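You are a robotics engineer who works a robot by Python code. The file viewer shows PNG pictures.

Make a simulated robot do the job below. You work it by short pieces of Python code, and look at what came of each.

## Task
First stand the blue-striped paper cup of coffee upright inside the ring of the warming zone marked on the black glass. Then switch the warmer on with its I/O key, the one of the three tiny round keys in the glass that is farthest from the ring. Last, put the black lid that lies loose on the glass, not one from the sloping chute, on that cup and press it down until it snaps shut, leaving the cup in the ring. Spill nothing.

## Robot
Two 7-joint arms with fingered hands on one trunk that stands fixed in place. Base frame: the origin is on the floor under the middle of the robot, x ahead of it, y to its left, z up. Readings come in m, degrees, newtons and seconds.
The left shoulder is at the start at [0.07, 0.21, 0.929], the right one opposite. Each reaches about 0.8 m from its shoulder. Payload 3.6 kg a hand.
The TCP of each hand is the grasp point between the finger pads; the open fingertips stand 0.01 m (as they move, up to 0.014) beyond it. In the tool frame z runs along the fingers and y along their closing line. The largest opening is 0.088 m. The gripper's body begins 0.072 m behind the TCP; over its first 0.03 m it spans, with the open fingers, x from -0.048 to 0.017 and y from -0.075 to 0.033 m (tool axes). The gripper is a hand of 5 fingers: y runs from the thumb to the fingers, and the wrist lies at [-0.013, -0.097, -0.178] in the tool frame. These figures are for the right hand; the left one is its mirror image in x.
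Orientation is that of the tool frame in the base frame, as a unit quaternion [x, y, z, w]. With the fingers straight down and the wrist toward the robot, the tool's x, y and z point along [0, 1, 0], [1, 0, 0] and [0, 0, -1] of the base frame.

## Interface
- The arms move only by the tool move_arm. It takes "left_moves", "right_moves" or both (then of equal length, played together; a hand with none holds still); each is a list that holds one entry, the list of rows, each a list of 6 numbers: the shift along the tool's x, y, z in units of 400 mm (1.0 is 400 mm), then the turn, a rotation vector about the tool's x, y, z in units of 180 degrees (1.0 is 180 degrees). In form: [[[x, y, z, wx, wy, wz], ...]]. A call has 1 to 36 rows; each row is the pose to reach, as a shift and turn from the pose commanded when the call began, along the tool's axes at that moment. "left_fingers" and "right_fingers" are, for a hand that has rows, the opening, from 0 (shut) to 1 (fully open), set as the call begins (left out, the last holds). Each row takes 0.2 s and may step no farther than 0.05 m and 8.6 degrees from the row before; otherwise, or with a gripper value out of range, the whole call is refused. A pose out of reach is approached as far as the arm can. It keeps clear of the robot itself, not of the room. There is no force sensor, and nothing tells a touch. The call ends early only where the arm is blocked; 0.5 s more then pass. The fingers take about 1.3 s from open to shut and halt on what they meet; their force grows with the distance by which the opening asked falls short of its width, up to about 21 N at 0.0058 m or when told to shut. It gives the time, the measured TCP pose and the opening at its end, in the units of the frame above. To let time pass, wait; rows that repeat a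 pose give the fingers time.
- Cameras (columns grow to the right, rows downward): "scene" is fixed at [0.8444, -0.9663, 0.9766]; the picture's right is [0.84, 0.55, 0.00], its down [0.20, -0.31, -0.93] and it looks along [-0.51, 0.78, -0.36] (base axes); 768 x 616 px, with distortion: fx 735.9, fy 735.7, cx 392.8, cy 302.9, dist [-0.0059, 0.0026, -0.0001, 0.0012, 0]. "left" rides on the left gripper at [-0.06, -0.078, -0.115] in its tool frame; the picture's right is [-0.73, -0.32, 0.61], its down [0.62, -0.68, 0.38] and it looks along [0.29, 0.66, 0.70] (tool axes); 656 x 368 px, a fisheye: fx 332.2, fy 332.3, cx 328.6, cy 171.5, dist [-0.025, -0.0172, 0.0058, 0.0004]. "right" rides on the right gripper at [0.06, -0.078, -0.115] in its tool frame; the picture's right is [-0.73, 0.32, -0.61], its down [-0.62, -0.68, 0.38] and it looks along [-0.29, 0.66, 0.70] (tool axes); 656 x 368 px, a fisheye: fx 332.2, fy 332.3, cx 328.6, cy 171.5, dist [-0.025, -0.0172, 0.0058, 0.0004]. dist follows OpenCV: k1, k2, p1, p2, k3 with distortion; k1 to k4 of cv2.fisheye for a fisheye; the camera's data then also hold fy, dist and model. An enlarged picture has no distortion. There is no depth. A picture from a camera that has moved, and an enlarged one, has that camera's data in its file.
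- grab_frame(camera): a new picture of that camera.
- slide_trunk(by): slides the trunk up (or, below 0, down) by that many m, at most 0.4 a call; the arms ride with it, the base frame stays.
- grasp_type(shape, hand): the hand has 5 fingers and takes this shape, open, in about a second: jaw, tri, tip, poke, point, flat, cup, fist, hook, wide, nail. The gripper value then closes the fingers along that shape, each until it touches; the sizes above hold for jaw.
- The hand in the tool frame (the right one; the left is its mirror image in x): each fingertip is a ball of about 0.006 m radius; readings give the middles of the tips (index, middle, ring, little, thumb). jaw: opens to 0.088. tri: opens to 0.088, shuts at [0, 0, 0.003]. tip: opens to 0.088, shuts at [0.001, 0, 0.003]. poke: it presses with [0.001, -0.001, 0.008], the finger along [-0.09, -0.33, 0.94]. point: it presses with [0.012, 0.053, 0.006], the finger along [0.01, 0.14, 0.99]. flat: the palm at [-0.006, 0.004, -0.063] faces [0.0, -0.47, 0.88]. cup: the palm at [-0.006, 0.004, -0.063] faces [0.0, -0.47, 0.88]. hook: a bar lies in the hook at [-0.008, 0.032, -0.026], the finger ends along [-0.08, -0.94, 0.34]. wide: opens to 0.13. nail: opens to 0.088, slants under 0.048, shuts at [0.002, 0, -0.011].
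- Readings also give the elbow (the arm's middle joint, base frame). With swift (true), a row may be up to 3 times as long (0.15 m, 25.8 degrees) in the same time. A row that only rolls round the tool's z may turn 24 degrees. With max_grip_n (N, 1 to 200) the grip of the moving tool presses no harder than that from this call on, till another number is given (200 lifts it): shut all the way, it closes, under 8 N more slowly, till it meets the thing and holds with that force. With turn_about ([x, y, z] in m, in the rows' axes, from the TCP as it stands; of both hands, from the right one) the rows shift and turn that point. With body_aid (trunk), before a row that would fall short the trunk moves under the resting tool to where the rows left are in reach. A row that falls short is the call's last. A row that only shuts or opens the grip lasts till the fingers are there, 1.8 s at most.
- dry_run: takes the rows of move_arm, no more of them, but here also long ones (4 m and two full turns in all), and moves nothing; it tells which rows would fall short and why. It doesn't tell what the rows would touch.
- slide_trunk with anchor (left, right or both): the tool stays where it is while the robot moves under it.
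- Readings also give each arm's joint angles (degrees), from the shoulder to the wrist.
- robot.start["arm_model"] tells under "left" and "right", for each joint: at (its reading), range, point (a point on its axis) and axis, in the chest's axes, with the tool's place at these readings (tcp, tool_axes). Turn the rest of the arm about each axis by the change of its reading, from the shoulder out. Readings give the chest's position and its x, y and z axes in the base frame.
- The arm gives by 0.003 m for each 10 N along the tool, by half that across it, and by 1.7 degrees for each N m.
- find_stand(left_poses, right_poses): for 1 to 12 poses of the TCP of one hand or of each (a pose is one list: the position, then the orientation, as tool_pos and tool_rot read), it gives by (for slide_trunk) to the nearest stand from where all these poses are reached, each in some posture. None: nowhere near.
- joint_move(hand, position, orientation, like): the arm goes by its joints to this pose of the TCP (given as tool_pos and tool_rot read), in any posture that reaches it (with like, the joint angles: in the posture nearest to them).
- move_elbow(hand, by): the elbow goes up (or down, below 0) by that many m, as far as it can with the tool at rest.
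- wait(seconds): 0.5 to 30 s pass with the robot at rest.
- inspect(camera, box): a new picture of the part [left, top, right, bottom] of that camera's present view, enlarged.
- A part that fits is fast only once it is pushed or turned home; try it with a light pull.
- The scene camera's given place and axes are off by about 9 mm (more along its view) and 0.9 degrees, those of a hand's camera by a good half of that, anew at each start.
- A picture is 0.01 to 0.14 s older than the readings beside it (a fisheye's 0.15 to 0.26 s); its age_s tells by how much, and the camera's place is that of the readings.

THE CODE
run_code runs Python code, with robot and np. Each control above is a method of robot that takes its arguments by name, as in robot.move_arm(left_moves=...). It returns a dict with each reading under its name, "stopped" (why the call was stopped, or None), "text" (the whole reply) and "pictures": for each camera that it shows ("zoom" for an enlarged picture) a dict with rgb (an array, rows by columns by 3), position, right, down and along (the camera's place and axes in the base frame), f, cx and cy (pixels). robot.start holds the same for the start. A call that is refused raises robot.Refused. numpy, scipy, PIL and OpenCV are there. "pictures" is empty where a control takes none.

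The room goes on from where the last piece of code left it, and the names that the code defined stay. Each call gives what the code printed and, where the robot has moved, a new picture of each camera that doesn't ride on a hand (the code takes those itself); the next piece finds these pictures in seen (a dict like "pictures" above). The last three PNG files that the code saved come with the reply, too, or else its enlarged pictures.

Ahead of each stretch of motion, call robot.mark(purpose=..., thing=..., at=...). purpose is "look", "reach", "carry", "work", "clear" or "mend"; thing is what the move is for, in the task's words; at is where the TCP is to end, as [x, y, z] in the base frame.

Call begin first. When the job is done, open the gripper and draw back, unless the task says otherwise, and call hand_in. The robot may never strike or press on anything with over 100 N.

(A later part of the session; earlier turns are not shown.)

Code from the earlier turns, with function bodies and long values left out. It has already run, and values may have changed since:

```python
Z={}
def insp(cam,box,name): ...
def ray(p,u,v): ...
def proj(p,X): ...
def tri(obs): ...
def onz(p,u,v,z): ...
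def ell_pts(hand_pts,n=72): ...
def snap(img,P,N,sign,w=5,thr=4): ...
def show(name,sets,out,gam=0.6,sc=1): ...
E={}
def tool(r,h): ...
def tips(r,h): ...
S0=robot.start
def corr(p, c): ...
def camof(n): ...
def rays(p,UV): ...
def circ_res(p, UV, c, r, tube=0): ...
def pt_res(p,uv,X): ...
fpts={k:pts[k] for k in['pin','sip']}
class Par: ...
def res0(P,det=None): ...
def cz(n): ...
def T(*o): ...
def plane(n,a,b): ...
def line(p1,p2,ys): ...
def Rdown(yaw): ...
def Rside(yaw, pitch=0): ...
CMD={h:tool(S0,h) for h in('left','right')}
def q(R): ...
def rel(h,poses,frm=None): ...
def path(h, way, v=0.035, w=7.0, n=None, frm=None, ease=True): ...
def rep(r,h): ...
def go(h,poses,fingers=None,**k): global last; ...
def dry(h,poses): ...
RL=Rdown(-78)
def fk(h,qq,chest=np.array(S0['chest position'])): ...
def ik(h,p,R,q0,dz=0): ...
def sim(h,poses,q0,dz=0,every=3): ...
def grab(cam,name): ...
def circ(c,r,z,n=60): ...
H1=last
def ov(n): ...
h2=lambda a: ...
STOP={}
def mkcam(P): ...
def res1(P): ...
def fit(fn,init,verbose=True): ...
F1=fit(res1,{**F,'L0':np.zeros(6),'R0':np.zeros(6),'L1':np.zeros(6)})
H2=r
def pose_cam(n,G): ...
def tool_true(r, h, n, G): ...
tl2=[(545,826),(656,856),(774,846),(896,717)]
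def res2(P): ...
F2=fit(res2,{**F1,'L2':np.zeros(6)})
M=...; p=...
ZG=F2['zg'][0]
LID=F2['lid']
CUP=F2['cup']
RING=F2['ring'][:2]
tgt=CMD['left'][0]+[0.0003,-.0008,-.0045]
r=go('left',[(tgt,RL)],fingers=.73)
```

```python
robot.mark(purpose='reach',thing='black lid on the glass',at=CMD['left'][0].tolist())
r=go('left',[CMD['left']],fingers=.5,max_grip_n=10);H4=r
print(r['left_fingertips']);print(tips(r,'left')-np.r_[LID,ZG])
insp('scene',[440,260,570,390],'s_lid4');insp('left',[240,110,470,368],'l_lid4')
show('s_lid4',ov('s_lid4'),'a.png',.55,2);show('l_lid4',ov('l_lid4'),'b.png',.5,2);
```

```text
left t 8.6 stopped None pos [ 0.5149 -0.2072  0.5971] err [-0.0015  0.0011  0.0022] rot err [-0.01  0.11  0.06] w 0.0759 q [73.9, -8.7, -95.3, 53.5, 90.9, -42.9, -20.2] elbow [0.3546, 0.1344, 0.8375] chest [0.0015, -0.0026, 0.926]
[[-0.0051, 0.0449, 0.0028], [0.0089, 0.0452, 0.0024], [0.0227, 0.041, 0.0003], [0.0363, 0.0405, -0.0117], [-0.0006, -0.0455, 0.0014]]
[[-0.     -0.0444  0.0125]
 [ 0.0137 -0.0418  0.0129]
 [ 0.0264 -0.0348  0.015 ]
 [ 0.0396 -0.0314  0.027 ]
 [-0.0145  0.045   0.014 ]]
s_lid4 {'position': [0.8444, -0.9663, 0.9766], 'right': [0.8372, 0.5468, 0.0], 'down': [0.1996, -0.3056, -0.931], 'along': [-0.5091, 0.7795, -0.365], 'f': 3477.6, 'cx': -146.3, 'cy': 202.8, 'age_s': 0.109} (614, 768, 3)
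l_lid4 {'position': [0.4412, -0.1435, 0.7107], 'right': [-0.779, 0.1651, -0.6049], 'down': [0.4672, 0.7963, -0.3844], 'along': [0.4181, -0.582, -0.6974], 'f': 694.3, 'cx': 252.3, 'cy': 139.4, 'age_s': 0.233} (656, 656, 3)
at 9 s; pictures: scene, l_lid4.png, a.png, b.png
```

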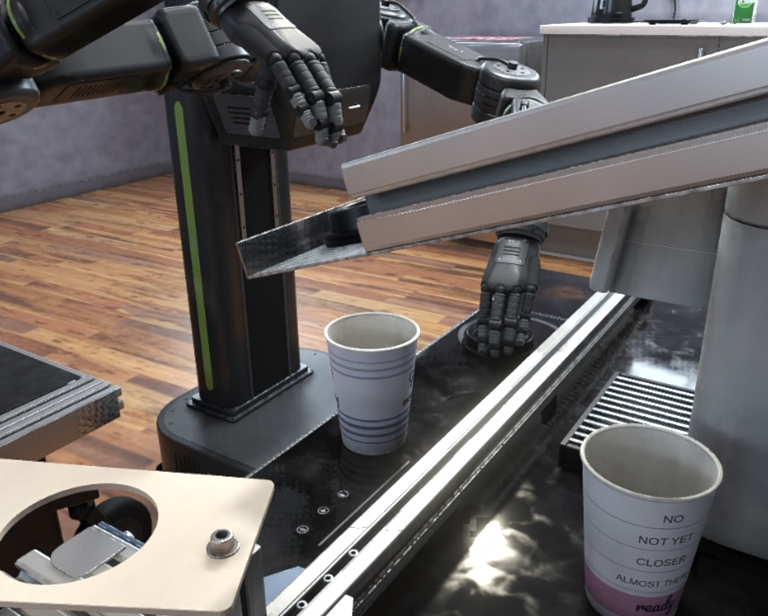

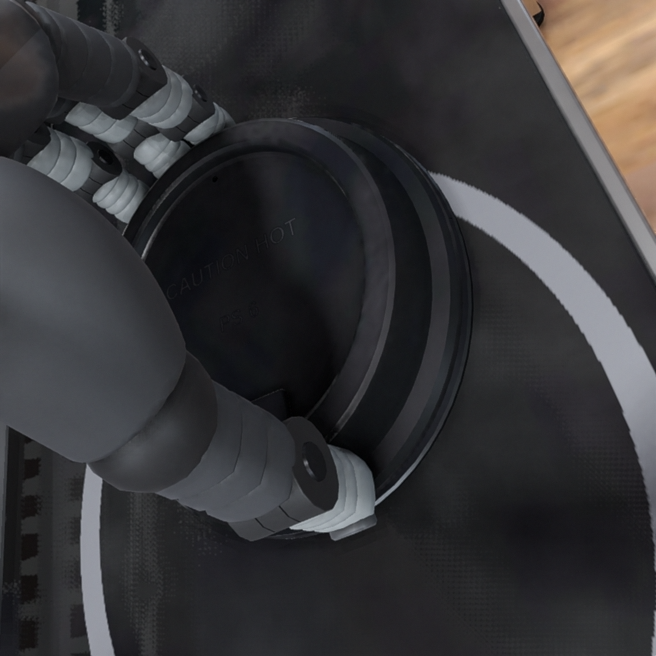

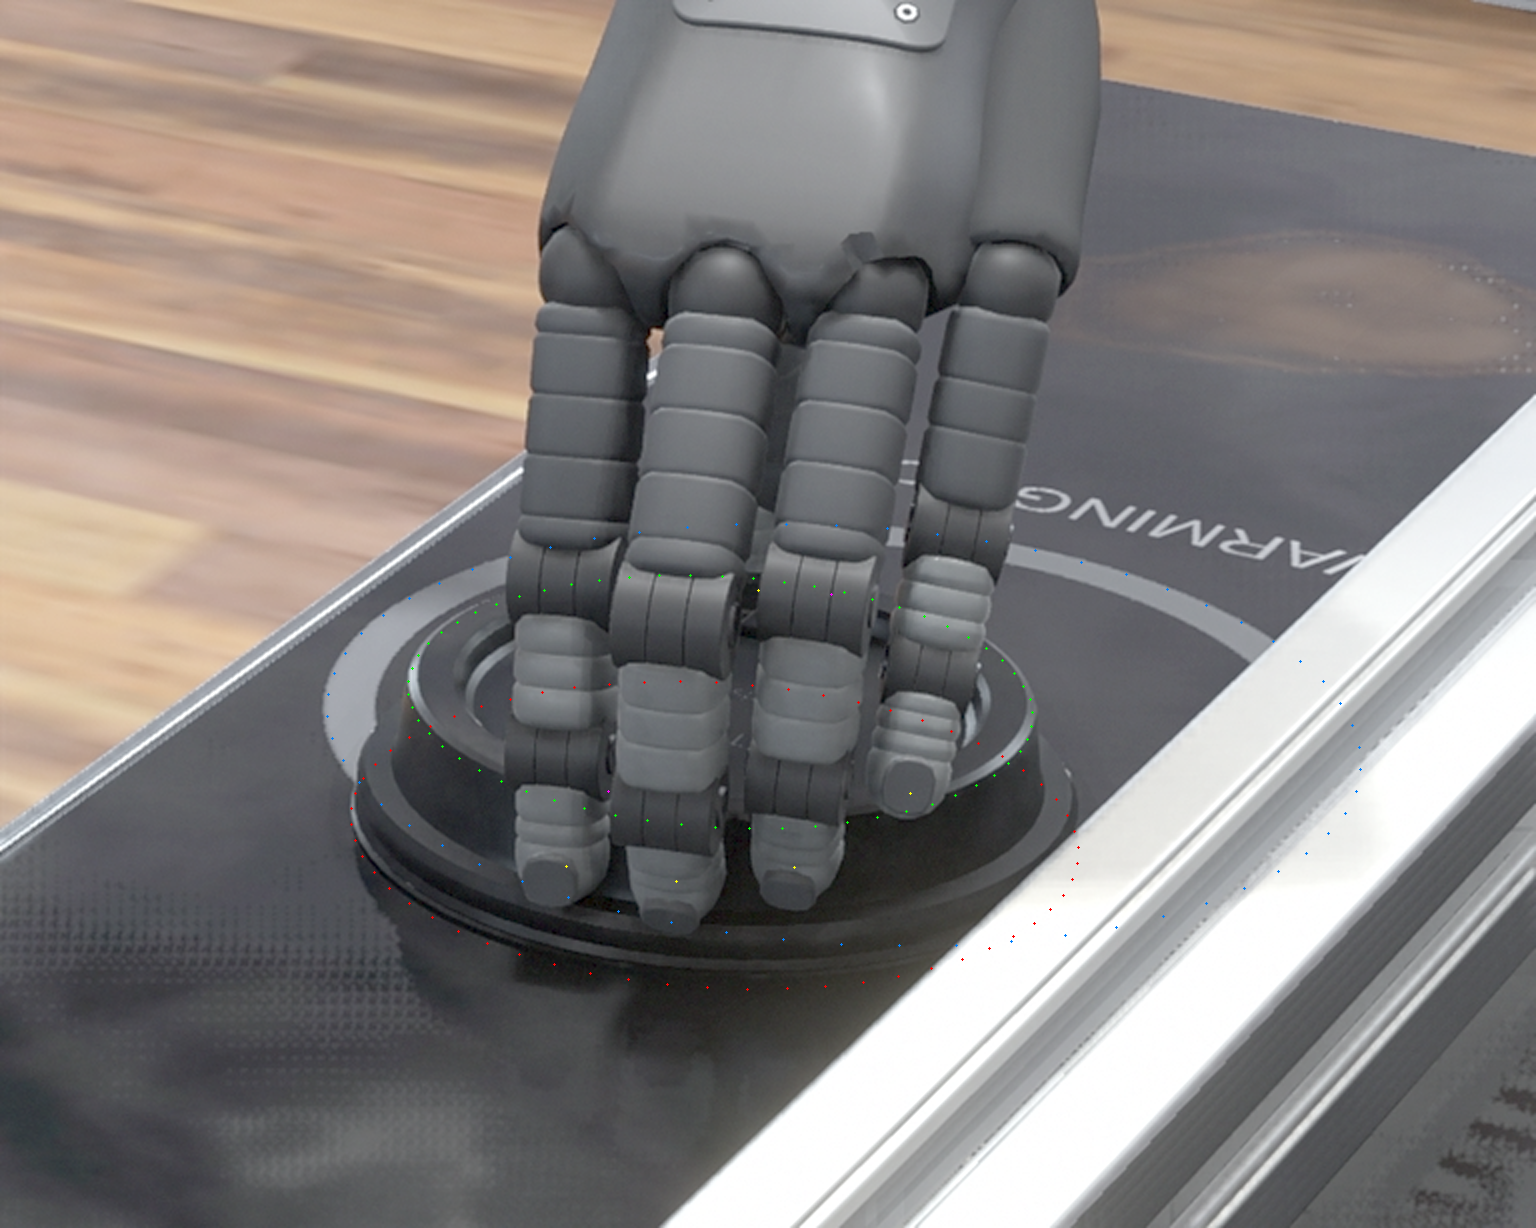

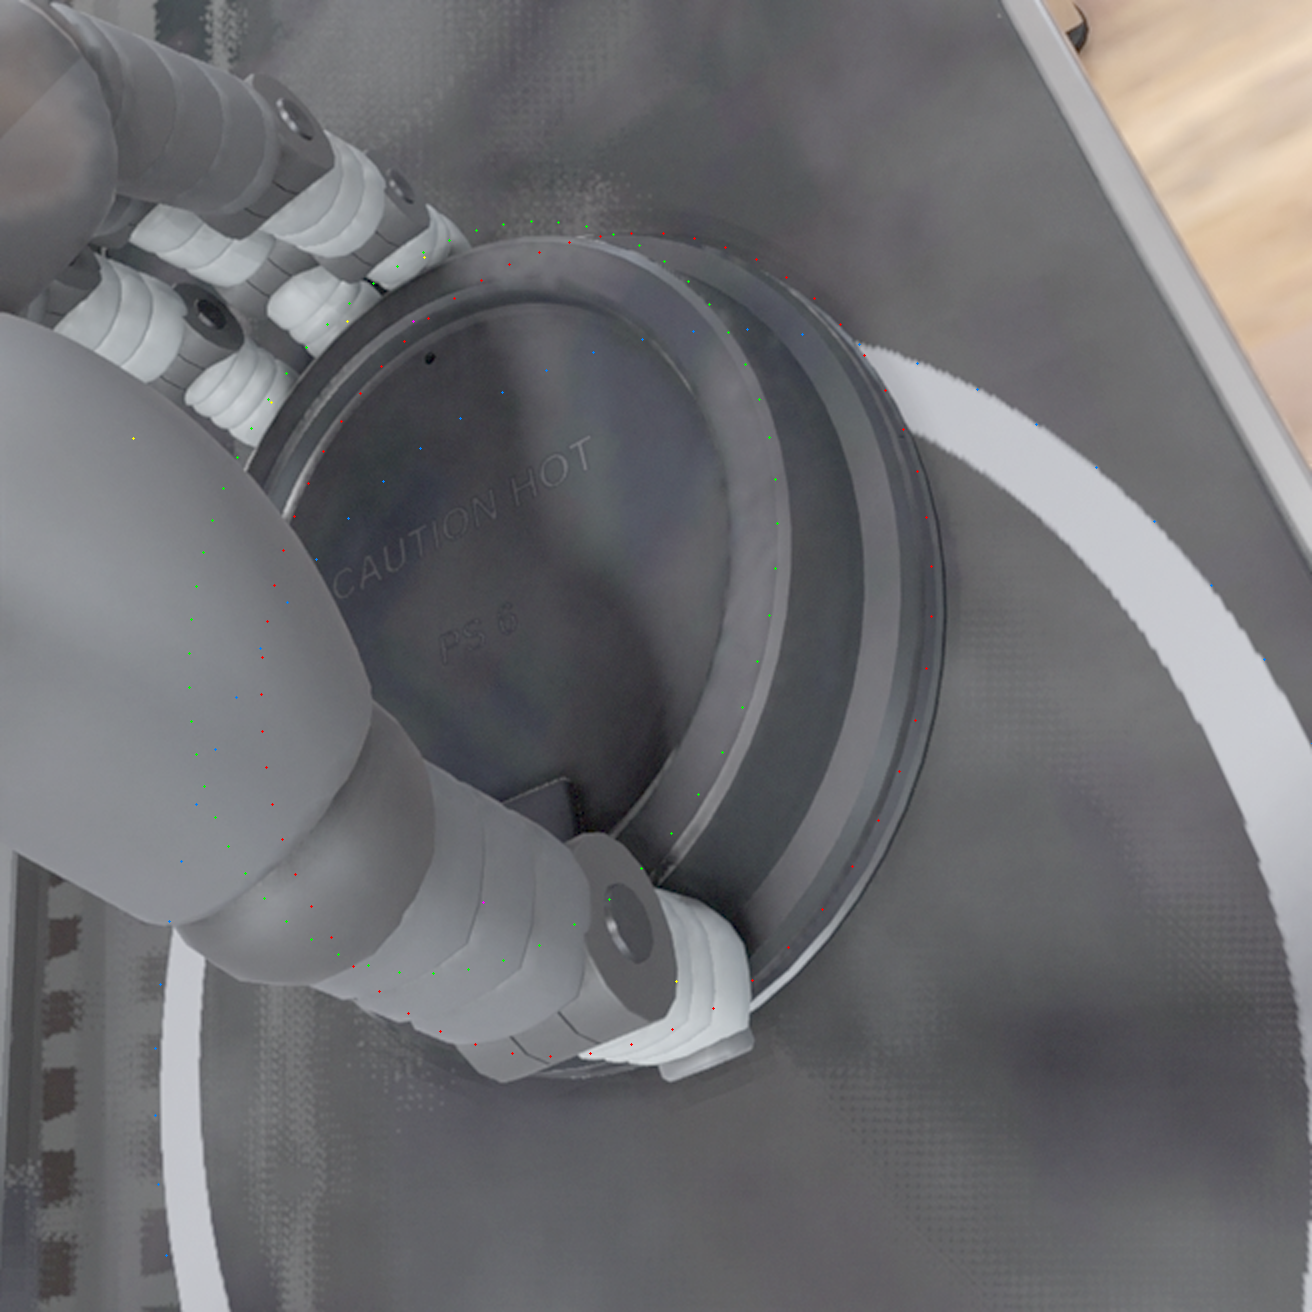

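```python
p0=CMD['left'][0];WAIT=np.array([.515,-.01,.745])
pa=path('left',[(p0+[0,0.002,.035],RL),([.515,-.13,.70],RL),(WAIT,RL)],v=.03)
sim('left',pa,last['left_joint angles'],0,4)
d=robot.dry_run(left_moves=[rel('left',pa)]);print(d['text'])
if 'every row' in d['text']:
    robot.mark(purpose='carry',thing='black lid, out of the ring',at=WAIT.tolist())
    r=go('left',pa);H5=r;print(r['left_fingertips'])
    insp('left',[240,110,470,368],'l_lid5');grab('left','l_h5')
    show('l_lid5',[],'a.png',.5,2);show('l_h5',[proj(cz('l_h5'),circ(RING,.0688,ZG))],'b.png',.6,2);
```

```text
0 [ 0.516 -0.208  0.606] [ 74. -10. -95.  52.  92. -43. -21.] 0.0 elb [0.355 0.131 0.845] wr [ 0.509 -0.111  0.784]
4 [ 0.515 -0.148  0.69 ] [ 84.   5. -93.  74.  92. -49. -12.] 0.0 elb [0.376 0.21  0.894] wr [ 0.507 -0.05   0.868]
8 [ 0.515 -0.043  0.738] [ 88.  24. -89.  90.  97. -54. -15.] 0.0 elb [0.362 0.309 0.918] wr [0.507 0.055 0.915]
10 [ 0.515 -0.01   0.745] [ 88.  29. -88.  93.  99. -55. -18.] 0.0 elb [0.352 0.335 0.92 ] wr [0.507 0.087 0.923]
every row is in reach
left fingertips at the last pose, as now bent (base frame): [[0.518, -0.053, 0.742], [0.533, -0.05, 0.742], [0.545, -0.044, 0.745], [0.557, -0.04, 0.757], [0.505, 0.036, 0.743]]
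left t 11.4 stopped None pos [ 0.5124 -0.0101  0.7454] err [-0.0026 -0.0001  0.0004] rot err [-0.09 -0.24  0.17] w 0.074 q [87.4, 30.0, -88.2, 94.4, 97.6, -54.7, -16.7] elbow [0.3499, 0.3372, 0.9213] chest [0.0006, -0.0013, 0.9341]
[[-0.0048, 0.0442, 0.003], [0.0089, 0.0456, 0.0029], [0.0227, 0.041, 0.0003], [0.0363, 0.0405, -0.0117], [0.0006, -0.0447, 0.0021]]
l_lid5 {'position': [0.4385, 0.0539, 0.8605], 'right': [-0.7766, 0.1634, -0.6084], 'down': [0.4679, 0.7963, -0.3834], 'along': [0.4219, -0.5824, -0.6949], 'f': 694.3, 'cx': 252.3, 'cy': 139.4, 'age_s': 0.209} (656, 656, 3)
at 11 s; pictures: scene, l_lid5.png, a.png, b.png
```

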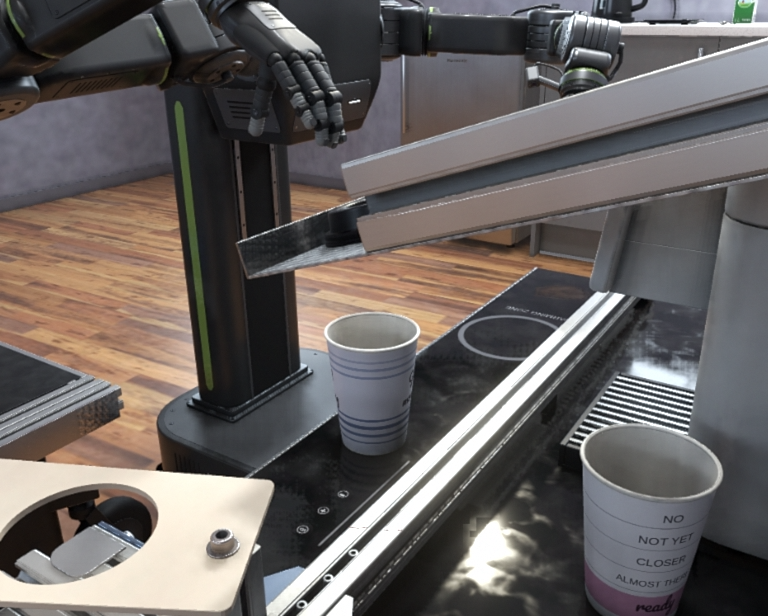

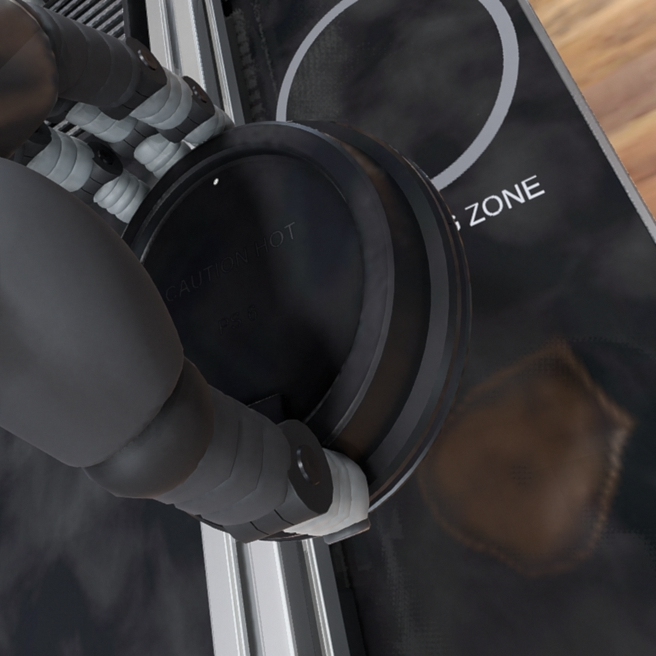

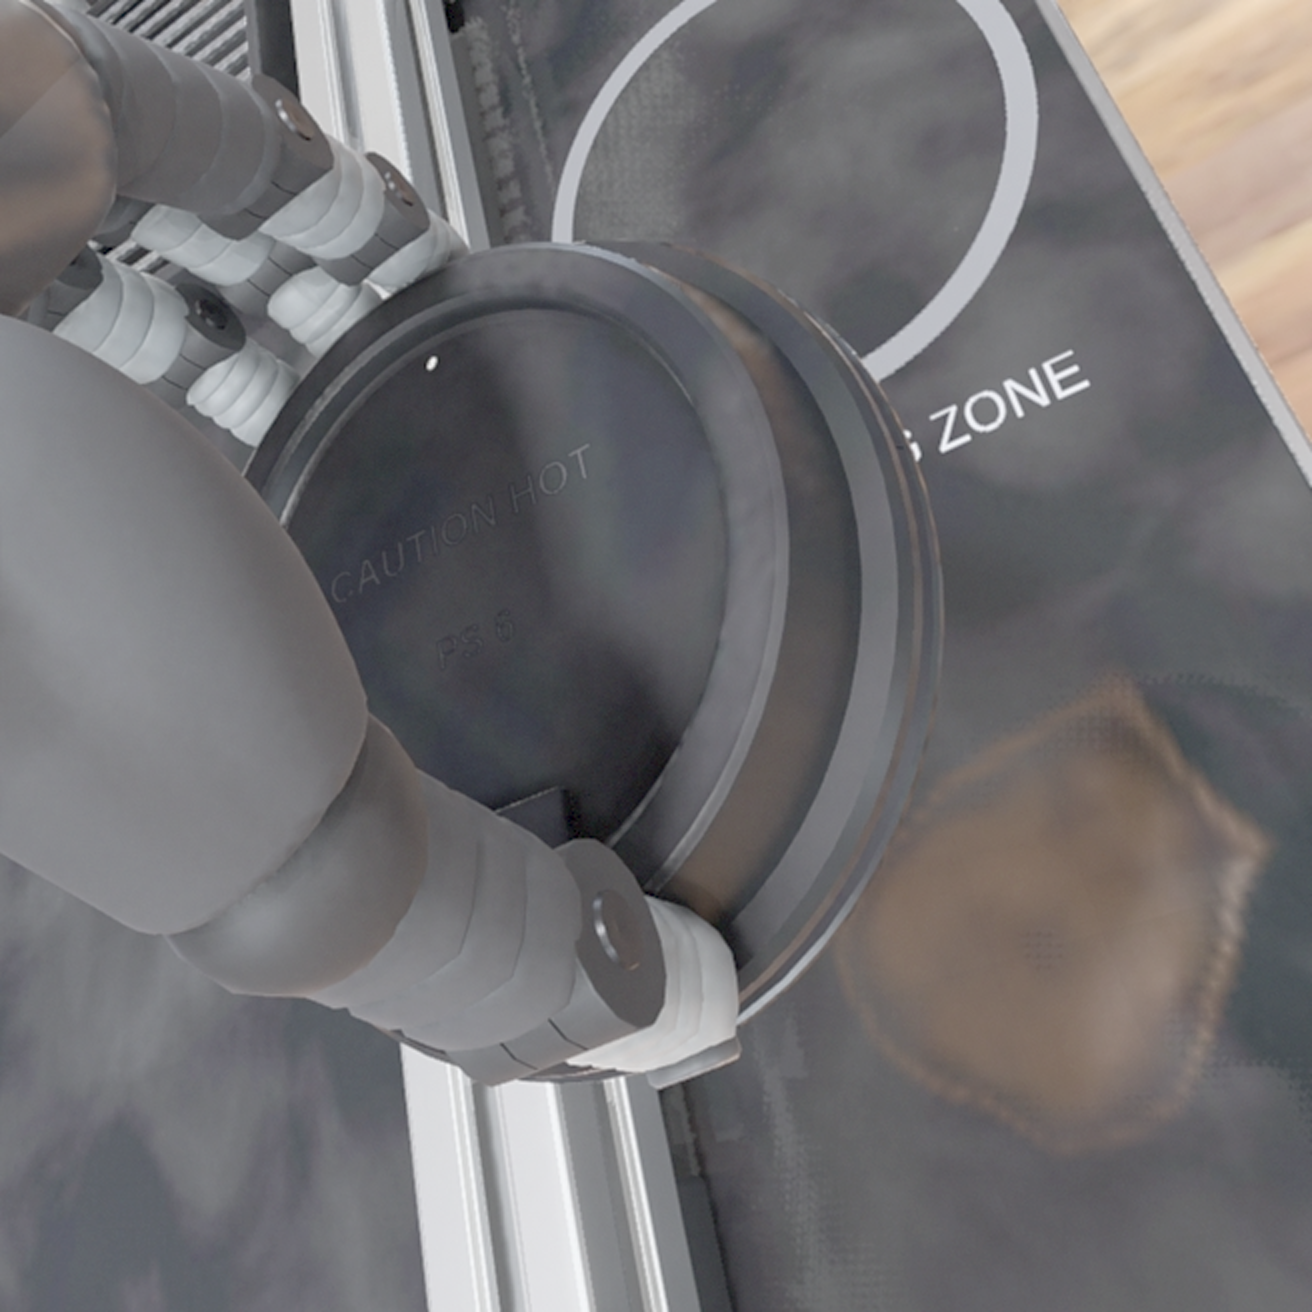

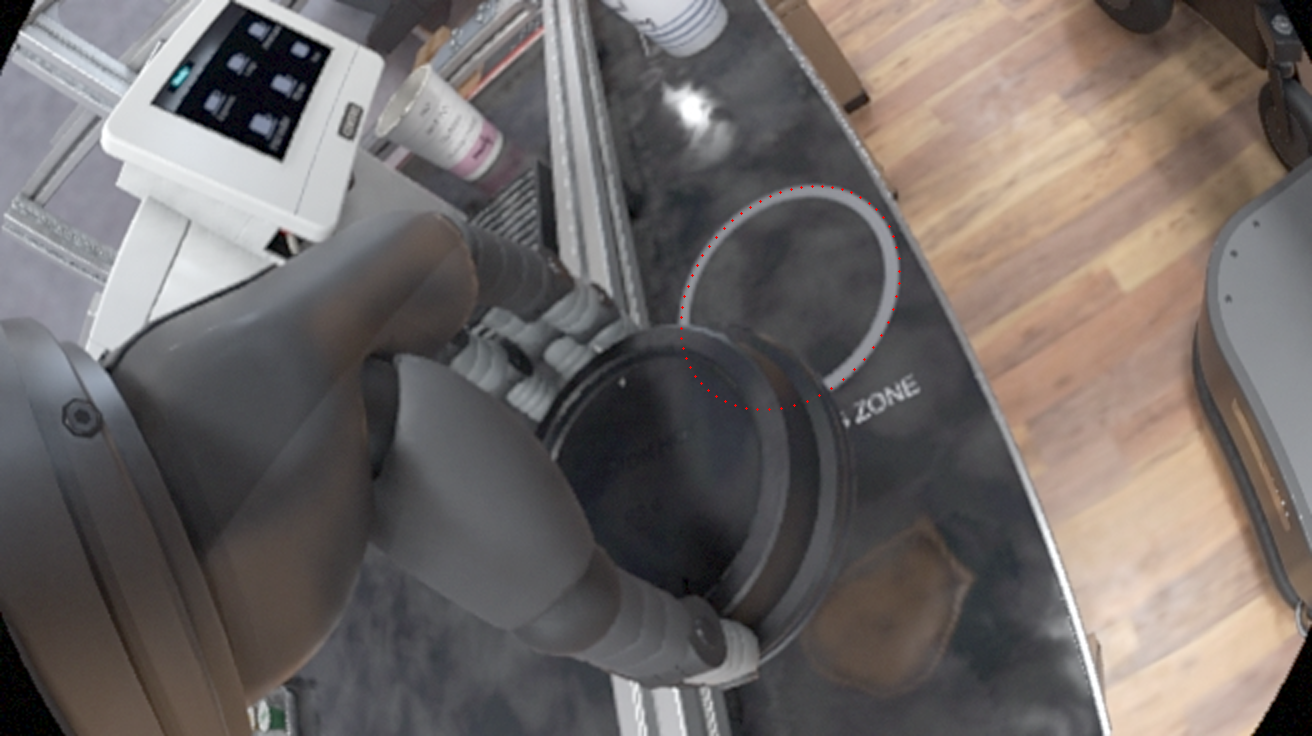

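```python
print(onz(cz('l_h5'),645,70,.05),onz(cz('l_h5'),568,5,.05),onz(cz('s_side'),240,420,.05),onz(cz('s_side'),165,395,.1))
insp('left',[480,0,656,130],'l_cart');show('l_cart',[],'a.png',.6)
insp('right',[150,280,480,368],'r_cart');
show('r_cart',[proj(cz('r_cart'),[onz(cz('s_side'),245,148,z) for z in np.arange(.55,.76,.01)])],'b.png',.6)
show('r_side',[proj(cz('r_side'),[onz(cz('s_side'),245,148,z) for z in np.arange(.55,.76,.01)]),proj(cz('r_side'),[onz(cz('s_side'),190,124,z) for z in np.arange(.55,.76,.01)])],'c.png',.6,2);
```

```text
[-0.1587 -0.3452  0.05  ] [-0.1264 -0.7085  0.05  ] [-0.2296 -0.2732  0.05  ] [-0.2606 -0.3243  0.1   ]
l_cart {'position': [0.4385, 0.0539, 0.8605], 'right': [-0.7766, 0.1634, -0.6084], 'down': [0.4679, 0.7963, -0.3834], 'along': [0.4219, -0.5824, -0.6949], 'f': 326.6, 'cx': -44.6, 'cy': 700.3, 'age_s': 0.209} (656, 656, 3)
r_cart {'position': [0.3098, -0.3542, 0.9755], 'right': [0.3253, -0.7263, 0.6055], 'down': [-0.6815, -0.624, -0.3824], 'along': [0.6555, -0.2882, -0.698], 'f': 505.1, 'cx': 362.3, 'cy': 42.7, 'age_s': 0.159} (656, 656, 3)
at 11 s; pictures: r_cart.png, b.png, c.png
```

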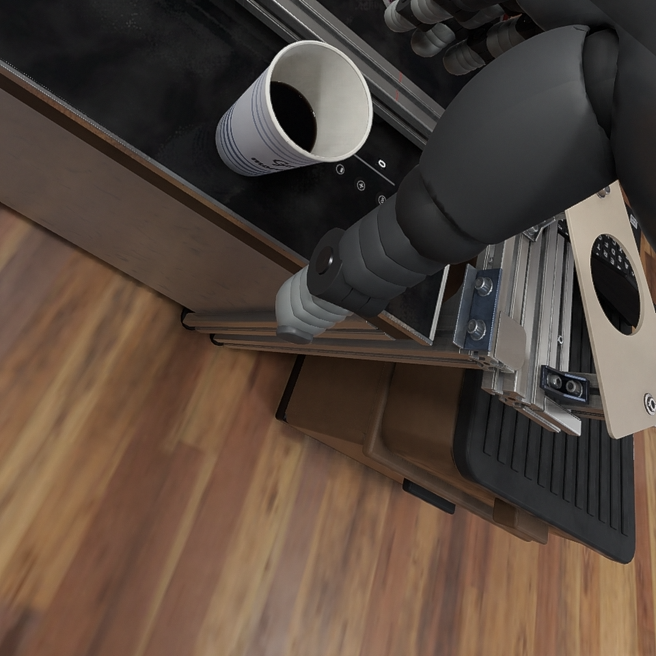

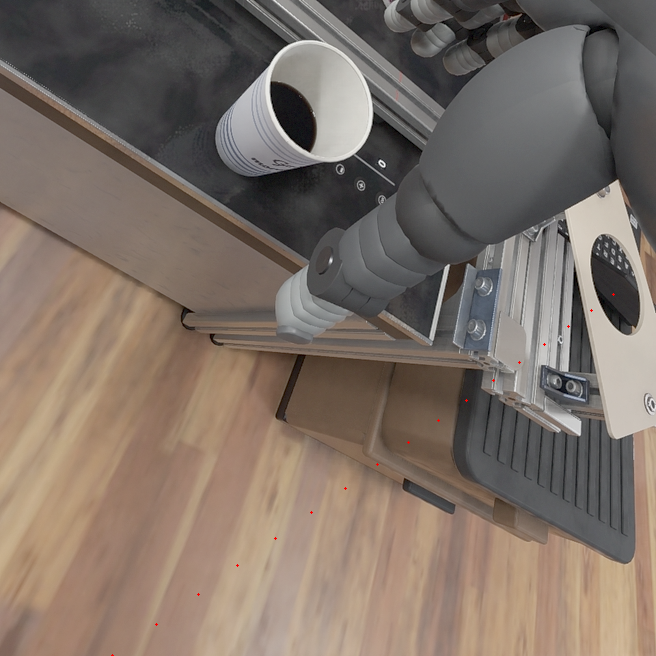

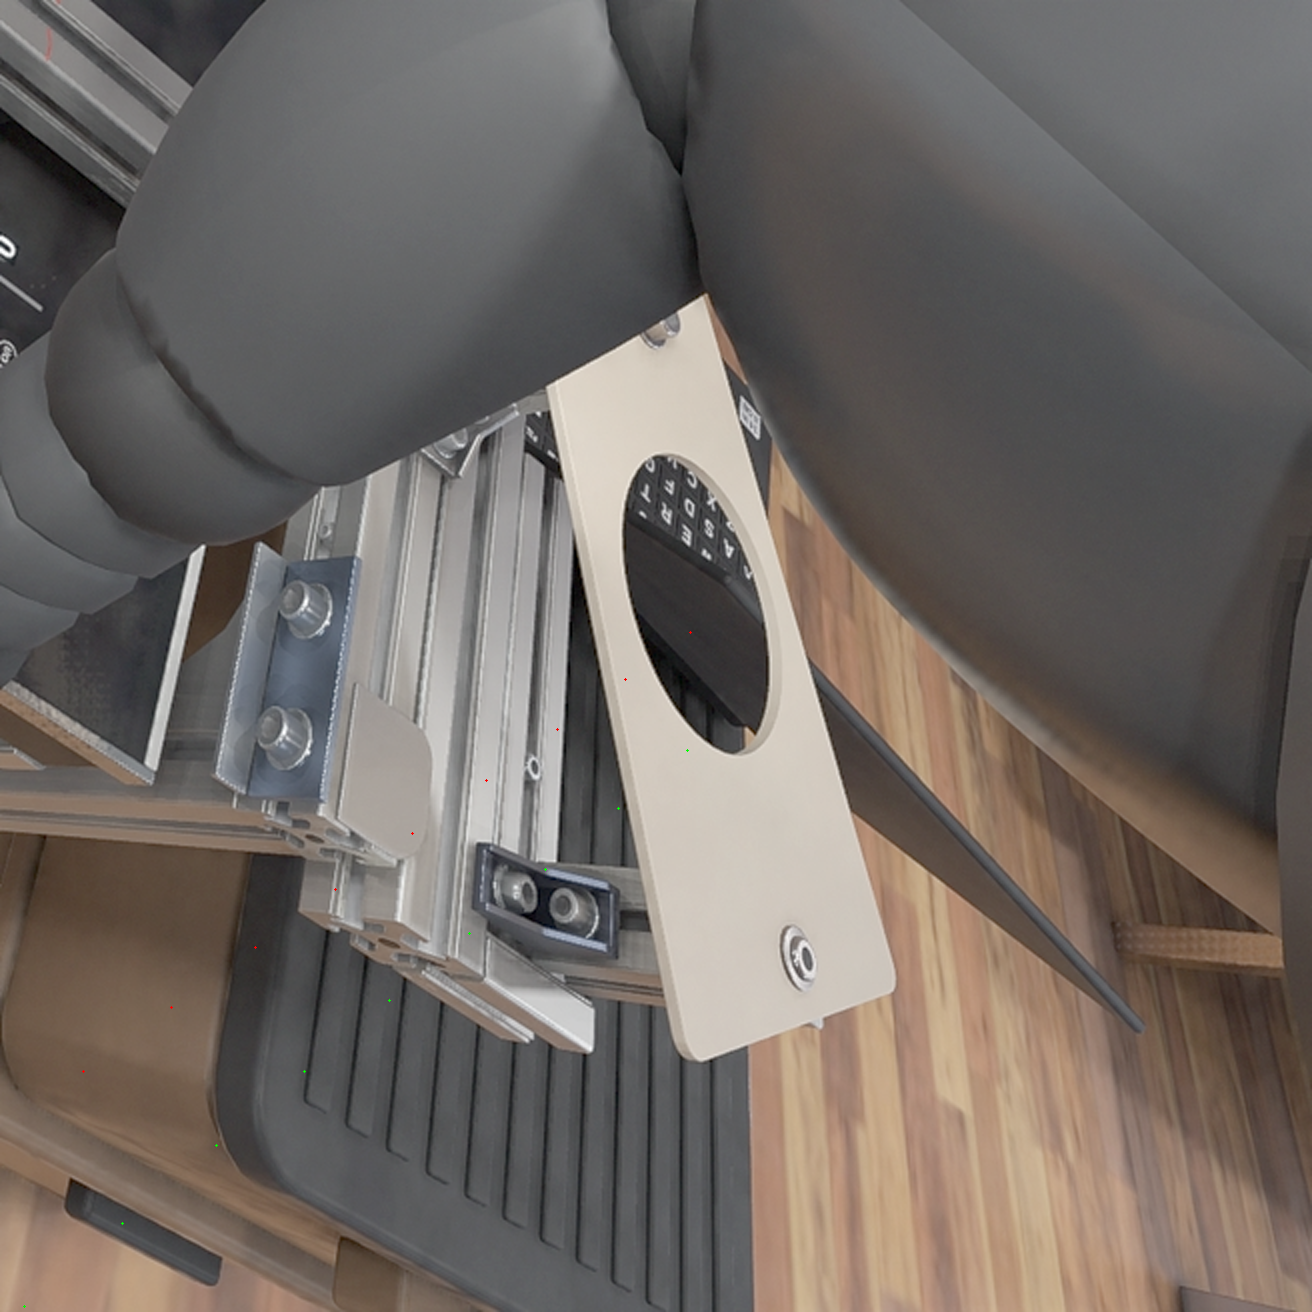

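View /workdir/runs/start0/a.png

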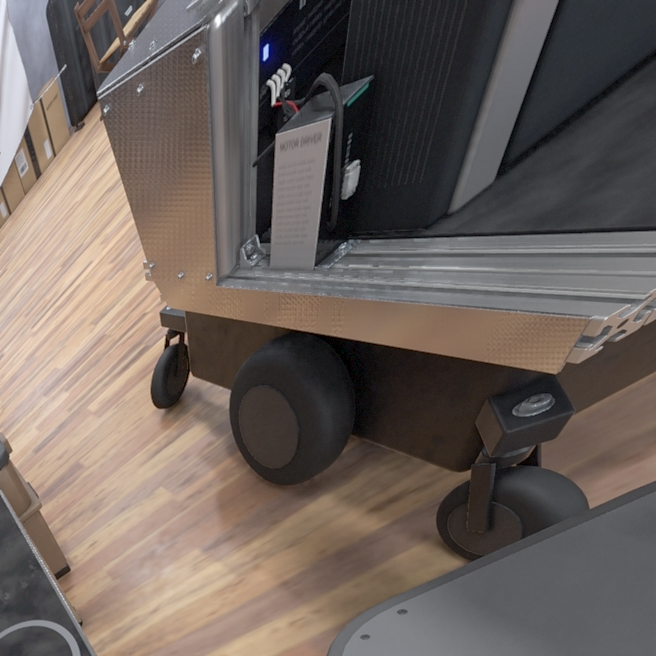

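```python
GZ=ZG+.078
YC=12;YR=35
RC=Rside(YC);pc=np.r_[CUP,GZ]+RC[:,2]*.003
pre=pc-RC[:,2]*.075+[0,0,.004]
pa=path('right',[(pre-RC[:,2]*.025+[0,0,.04],RC),(pre,RC)],v=.035,w=7.5)
qq=sim('right',pa,last['right_joint angles'],0,2)
# finger clearance to the cup on the way
tp=np.array([[.005,.06,0],[-.023,.06,0],[-.036,.06,-.02],[0,-.06,0],[-.036,.03,-.07],[0,-.04,-.07]])
for p,R in pa:
    X=p+tp@R.T;d=np.hypot(np.maximum(np.linalg.norm(X[:,:2]-CUP,axis=1)-.044,0),np.maximum(X[:,2]-.696,0));print(round(d.min(),3),end=' ')
print()
pb=path('right',[(pc,RC),(pc+[0,.02,.02],RC),(np.r_[RING,GZ+.02],Rside(YR))],frm=pa[-1])
sim('right',pb,qq,0,3)
print(robot.dry_run(right_moves=[rel('right',pa+pb[::2]+pb[-1:])])['text'])
```

```text
0 [ 0.387 -0.419  0.86 ] [-58.  77.  85. 125.  85. -80.  24.] 0.0 elb [ 0.037 -0.515  0.906] wr [ 0.287 -0.435  1.035]
2 [ 0.388 -0.436  0.856] [-57.  70.  83. 124.  85. -72.  27.] 0.0 elb [ 0.007 -0.508  0.885] wr [ 0.265 -0.463  1.016]
4 [ 0.388 -0.451  0.847] [-55.  62.  79. 125.  84. -62.  32.] 0.0 elb [-0.023 -0.495  0.859] wr [ 0.242 -0.484  0.983]
6 [ 0.389 -0.462  0.833] [-53.  55.  73. 126.  80. -52.  39.] 0.0 elb [-0.049 -0.477  0.832] wr [ 0.222 -0.494  0.942]
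8 [ 0.391 -0.469  0.813] [-50.  47.  65. 127.  74. -42.  47.] 0.0 elb [-0.067 -0.453  0.799] wr [ 0.207 -0.494  0.895]
10 [ 0.394 -0.474  0.789] [-43.  38.  56. 128.  64. -35.  55.] 0.0 elb [-0.073 -0.419  0.754] wr [ 0.198 -0.484  0.843]
12 [ 0.397 -0.477  0.762] [-35.  27.  49. 127.  55. -30.  60.] 0.0 elb [-0.064 -0.367  0.701] wr [ 0.197 -0.467  0.789]
14 [ 0.402 -0.478  0.732] [-27.  14.  44. 124.  49. -24.  62.] 0.0 elb [-0.044 -0.305  0.66 ] wr [ 0.202 -0.443  0.735]
16 [ 0.409 -0.478  0.697] [-22.   5.  41. 119.  47. -16.  62.] 0.0 elb [-0.023 -0.256  0.64 ] wr [ 0.215 -0.42   0.685]
18 [ 0.431 -0.473  0.664] [-20.   7.  35. 112.  47.  -9.  60.] 0.0 elb [-0.013 -0.263  0.638] wr [ 0.237 -0.415  0.651]
0.165 0.165 0.164 0.162 0.158 0.153 0.146 0.138 0.129 0.12 0.11 0.099 0.089 0.08 0.073 0.071 0.068 0.056 0.05 
0 [ 0.45  -0.473  0.662] [-16.   6.  35. 109.  46. -10.  59.] 0.0 elb [ 0.007 -0.261  0.632] wr [ 0.256 -0.415  0.649]
3 [ 0.505 -0.438  0.68 ] [ -4.  -2.  35. 109.  35. -18.  57.] 0.0 elb [ 0.073 -0.215  0.622] wr [ 0.31  -0.38   0.667]
6 [ 0.507 -0.352  0.68 ] [ -9.  -6.  26. 115.  35. -18.  55.] 0.0 elb [ 0.048 -0.194  0.623] wr [ 0.306 -0.324  0.667]
9 [ 0.513 -0.251  0.68 ] [-12. -11.  15. 118.  33. -17.  52.] 0.0 elb [ 0.035 -0.162  0.627] wr [ 0.31  -0.252  0.667]
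12 [ 0.52  -0.168  0.68 ] [-13. -15.   7. 117.  29. -16.  48.] 0.0 elb [ 0.033 -0.132  0.634] wr [ 0.318 -0.191  0.667]
every row is in reach
right fingertips at the last pose, as now bent (base frame): [[0.549, -0.206, 0.686], [0.55, -0.206, 0.672], [0.548, -0.208, 0.658], [0.534, -0.216, 0.645], [0.491, -0.126, 0.681]]
at 11 s; pictures: scene
```

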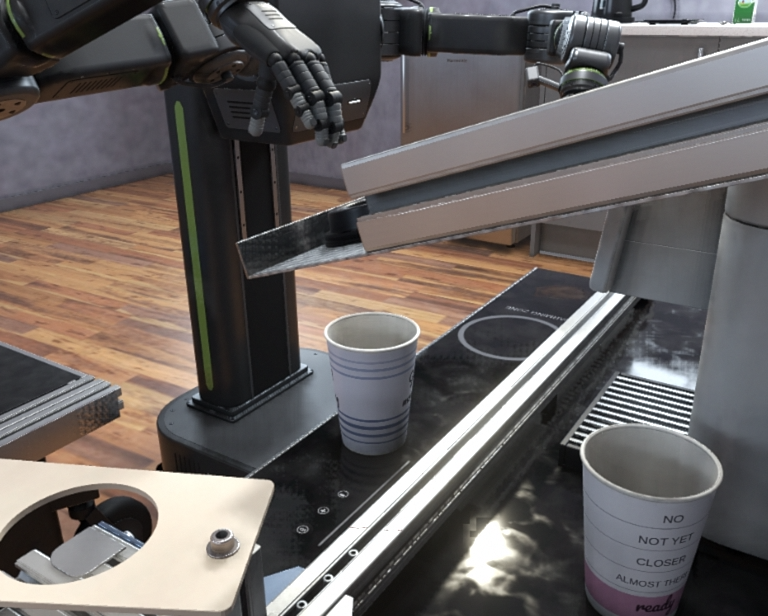

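```python
print('cart deck corner',T(('s_side',243,150),('l_cart',590,317)),'box foot',onz(cz('l_cart'),445,218,.36))
robot.mark(purpose='reach',thing='blue-striped paper cup of coffee',at=pc.tolist())
r=robot.grasp_type(shape='wide',hand='right')
r=go('right',pa,fingers=.85);G1=r;print(r['right_fingertips'])
grab('right','r_g1')
def ovc(n,c=None):
    p=cz(n);c=CUP if c is None else c
    return [proj(p,circ(c,.0311,ZG)),proj(p,circ(c,.044,ZG+.1132)),proj(p,circ(RING,.0688,ZG)),proj(p,tips(last,'right'))]
show('r_g1',ovc('r_g1'),'a.png',.7,2);
```

```text
cart deck corner (array([-0.0823, -0.3245,  0.4094]), [0.001, 0.001]) box foot [-0.2561 -0.6739  0.36  ]
right t 17.1 stopped None pos [ 0.4322 -0.4716  0.665 ] err [0.0011 0.0015 0.0012] rot err [-0.31 -0.11 -0.15] w 0.1089 q [-20.3, 6.5, 35.2, 111.4, 49.7, -8.6, 57.4] elbow [-0.0142, -0.2647, 0.639] chest [0.0022, -0.0013, 0.9334]
[[0.0052, 0.0609, -0.0049], [-0.0093, 0.0613, -0.0044], [-0.0234, 0.0624, -0.0069], [-0.0363, 0.0577, -0.0242], [-0.0007, -0.0618, -0.0045]]
at 17 s; pictures: scene, a.png
```

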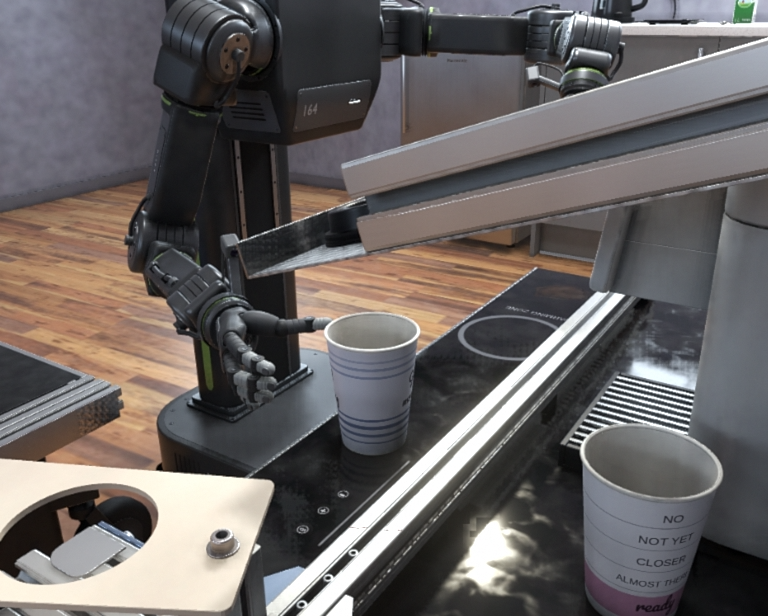

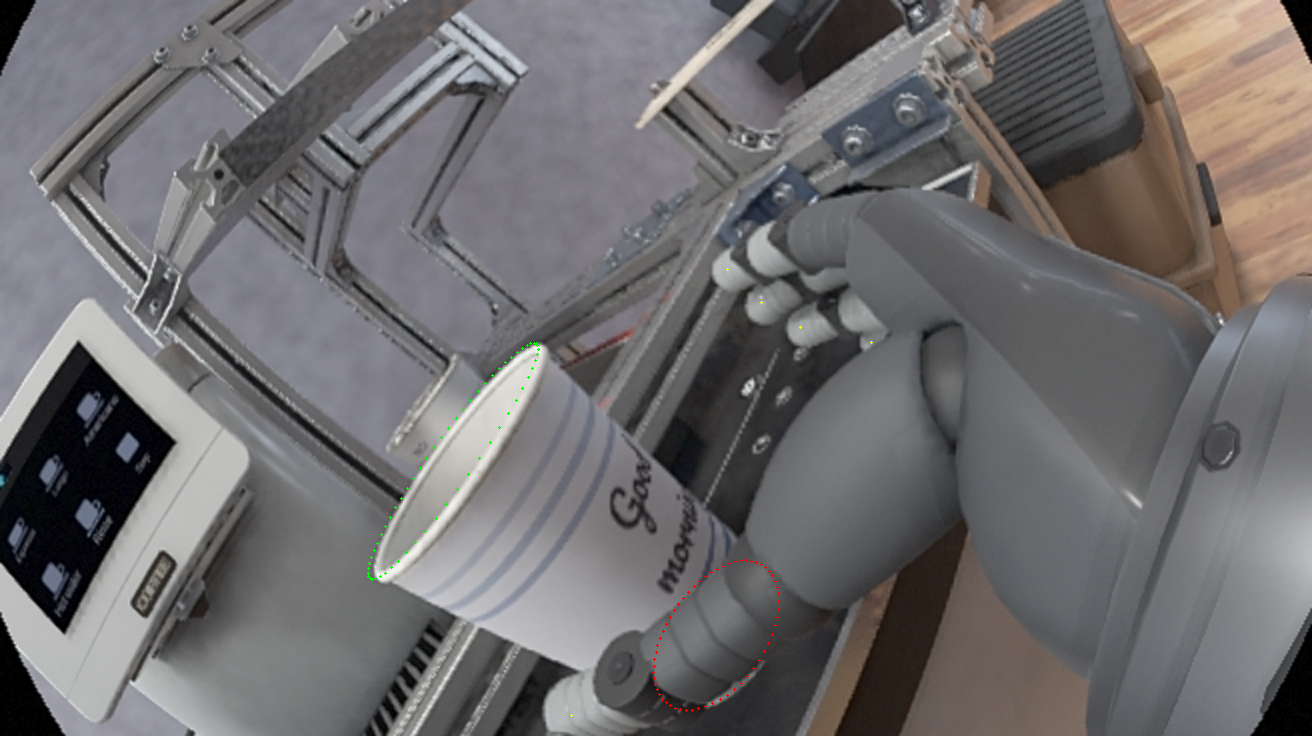

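```python
insp('right',[170,155,310,305],'r_cup1');insp('right',[350,150,430,240],'r_keys1');insp('scene',[200,290,440,470],'s_cup1')
show('r_cup1',ovc('r_cup1'),'a.png',1,2);show('r_keys1',[proj(cz('r_keys1'),[np.r_[F2[k],ZG] for k in('minus','plus','io','lineend')])],'b.png',.7,1);show('s_cup1',ovc('s_cup1'),'c.png',.7,2);
```

```text
r_cup1 {'position': [0.3035, -0.4193, 0.7241], 'right': [-0.5252, -0.4427, -0.7267], 'down': [0.2386, 0.7431, -0.6252], 'along': [0.8169, -0.5017, -0.2847], 'f': 1248.6, 'cx': 712.5, 'cy': 67.4, 'age_s': 0.178} (656, 656, 3)
r_keys1 {'position': [0.3035, -0.4193, 0.7241], 'right': [-0.5252, -0.4427, -0.7267], 'down': [0.2386, 0.7431, -0.6252], 'along': [0.8169, -0.5017, -0.2847], 'f': 2312.3, 'cx': -118.4, 'cy': 154.8, 'age_s': 0.178} (656, 656, 3)
s_cup1 {'position': [0.8444, -0.9663, 0.9766], 'right': [0.8372, 0.5468, 0.0], 'down': [0.1996, -0.3056, -0.931], 'along': [-0.5091, 0.7795, -0.365], 'f': 2351.1, 'cx': 617.0, 'cy': 60.2, 'age_s': 0.104} (614, 768, 3)
at 17 s; pictures: a.png, b.png, c.png
```

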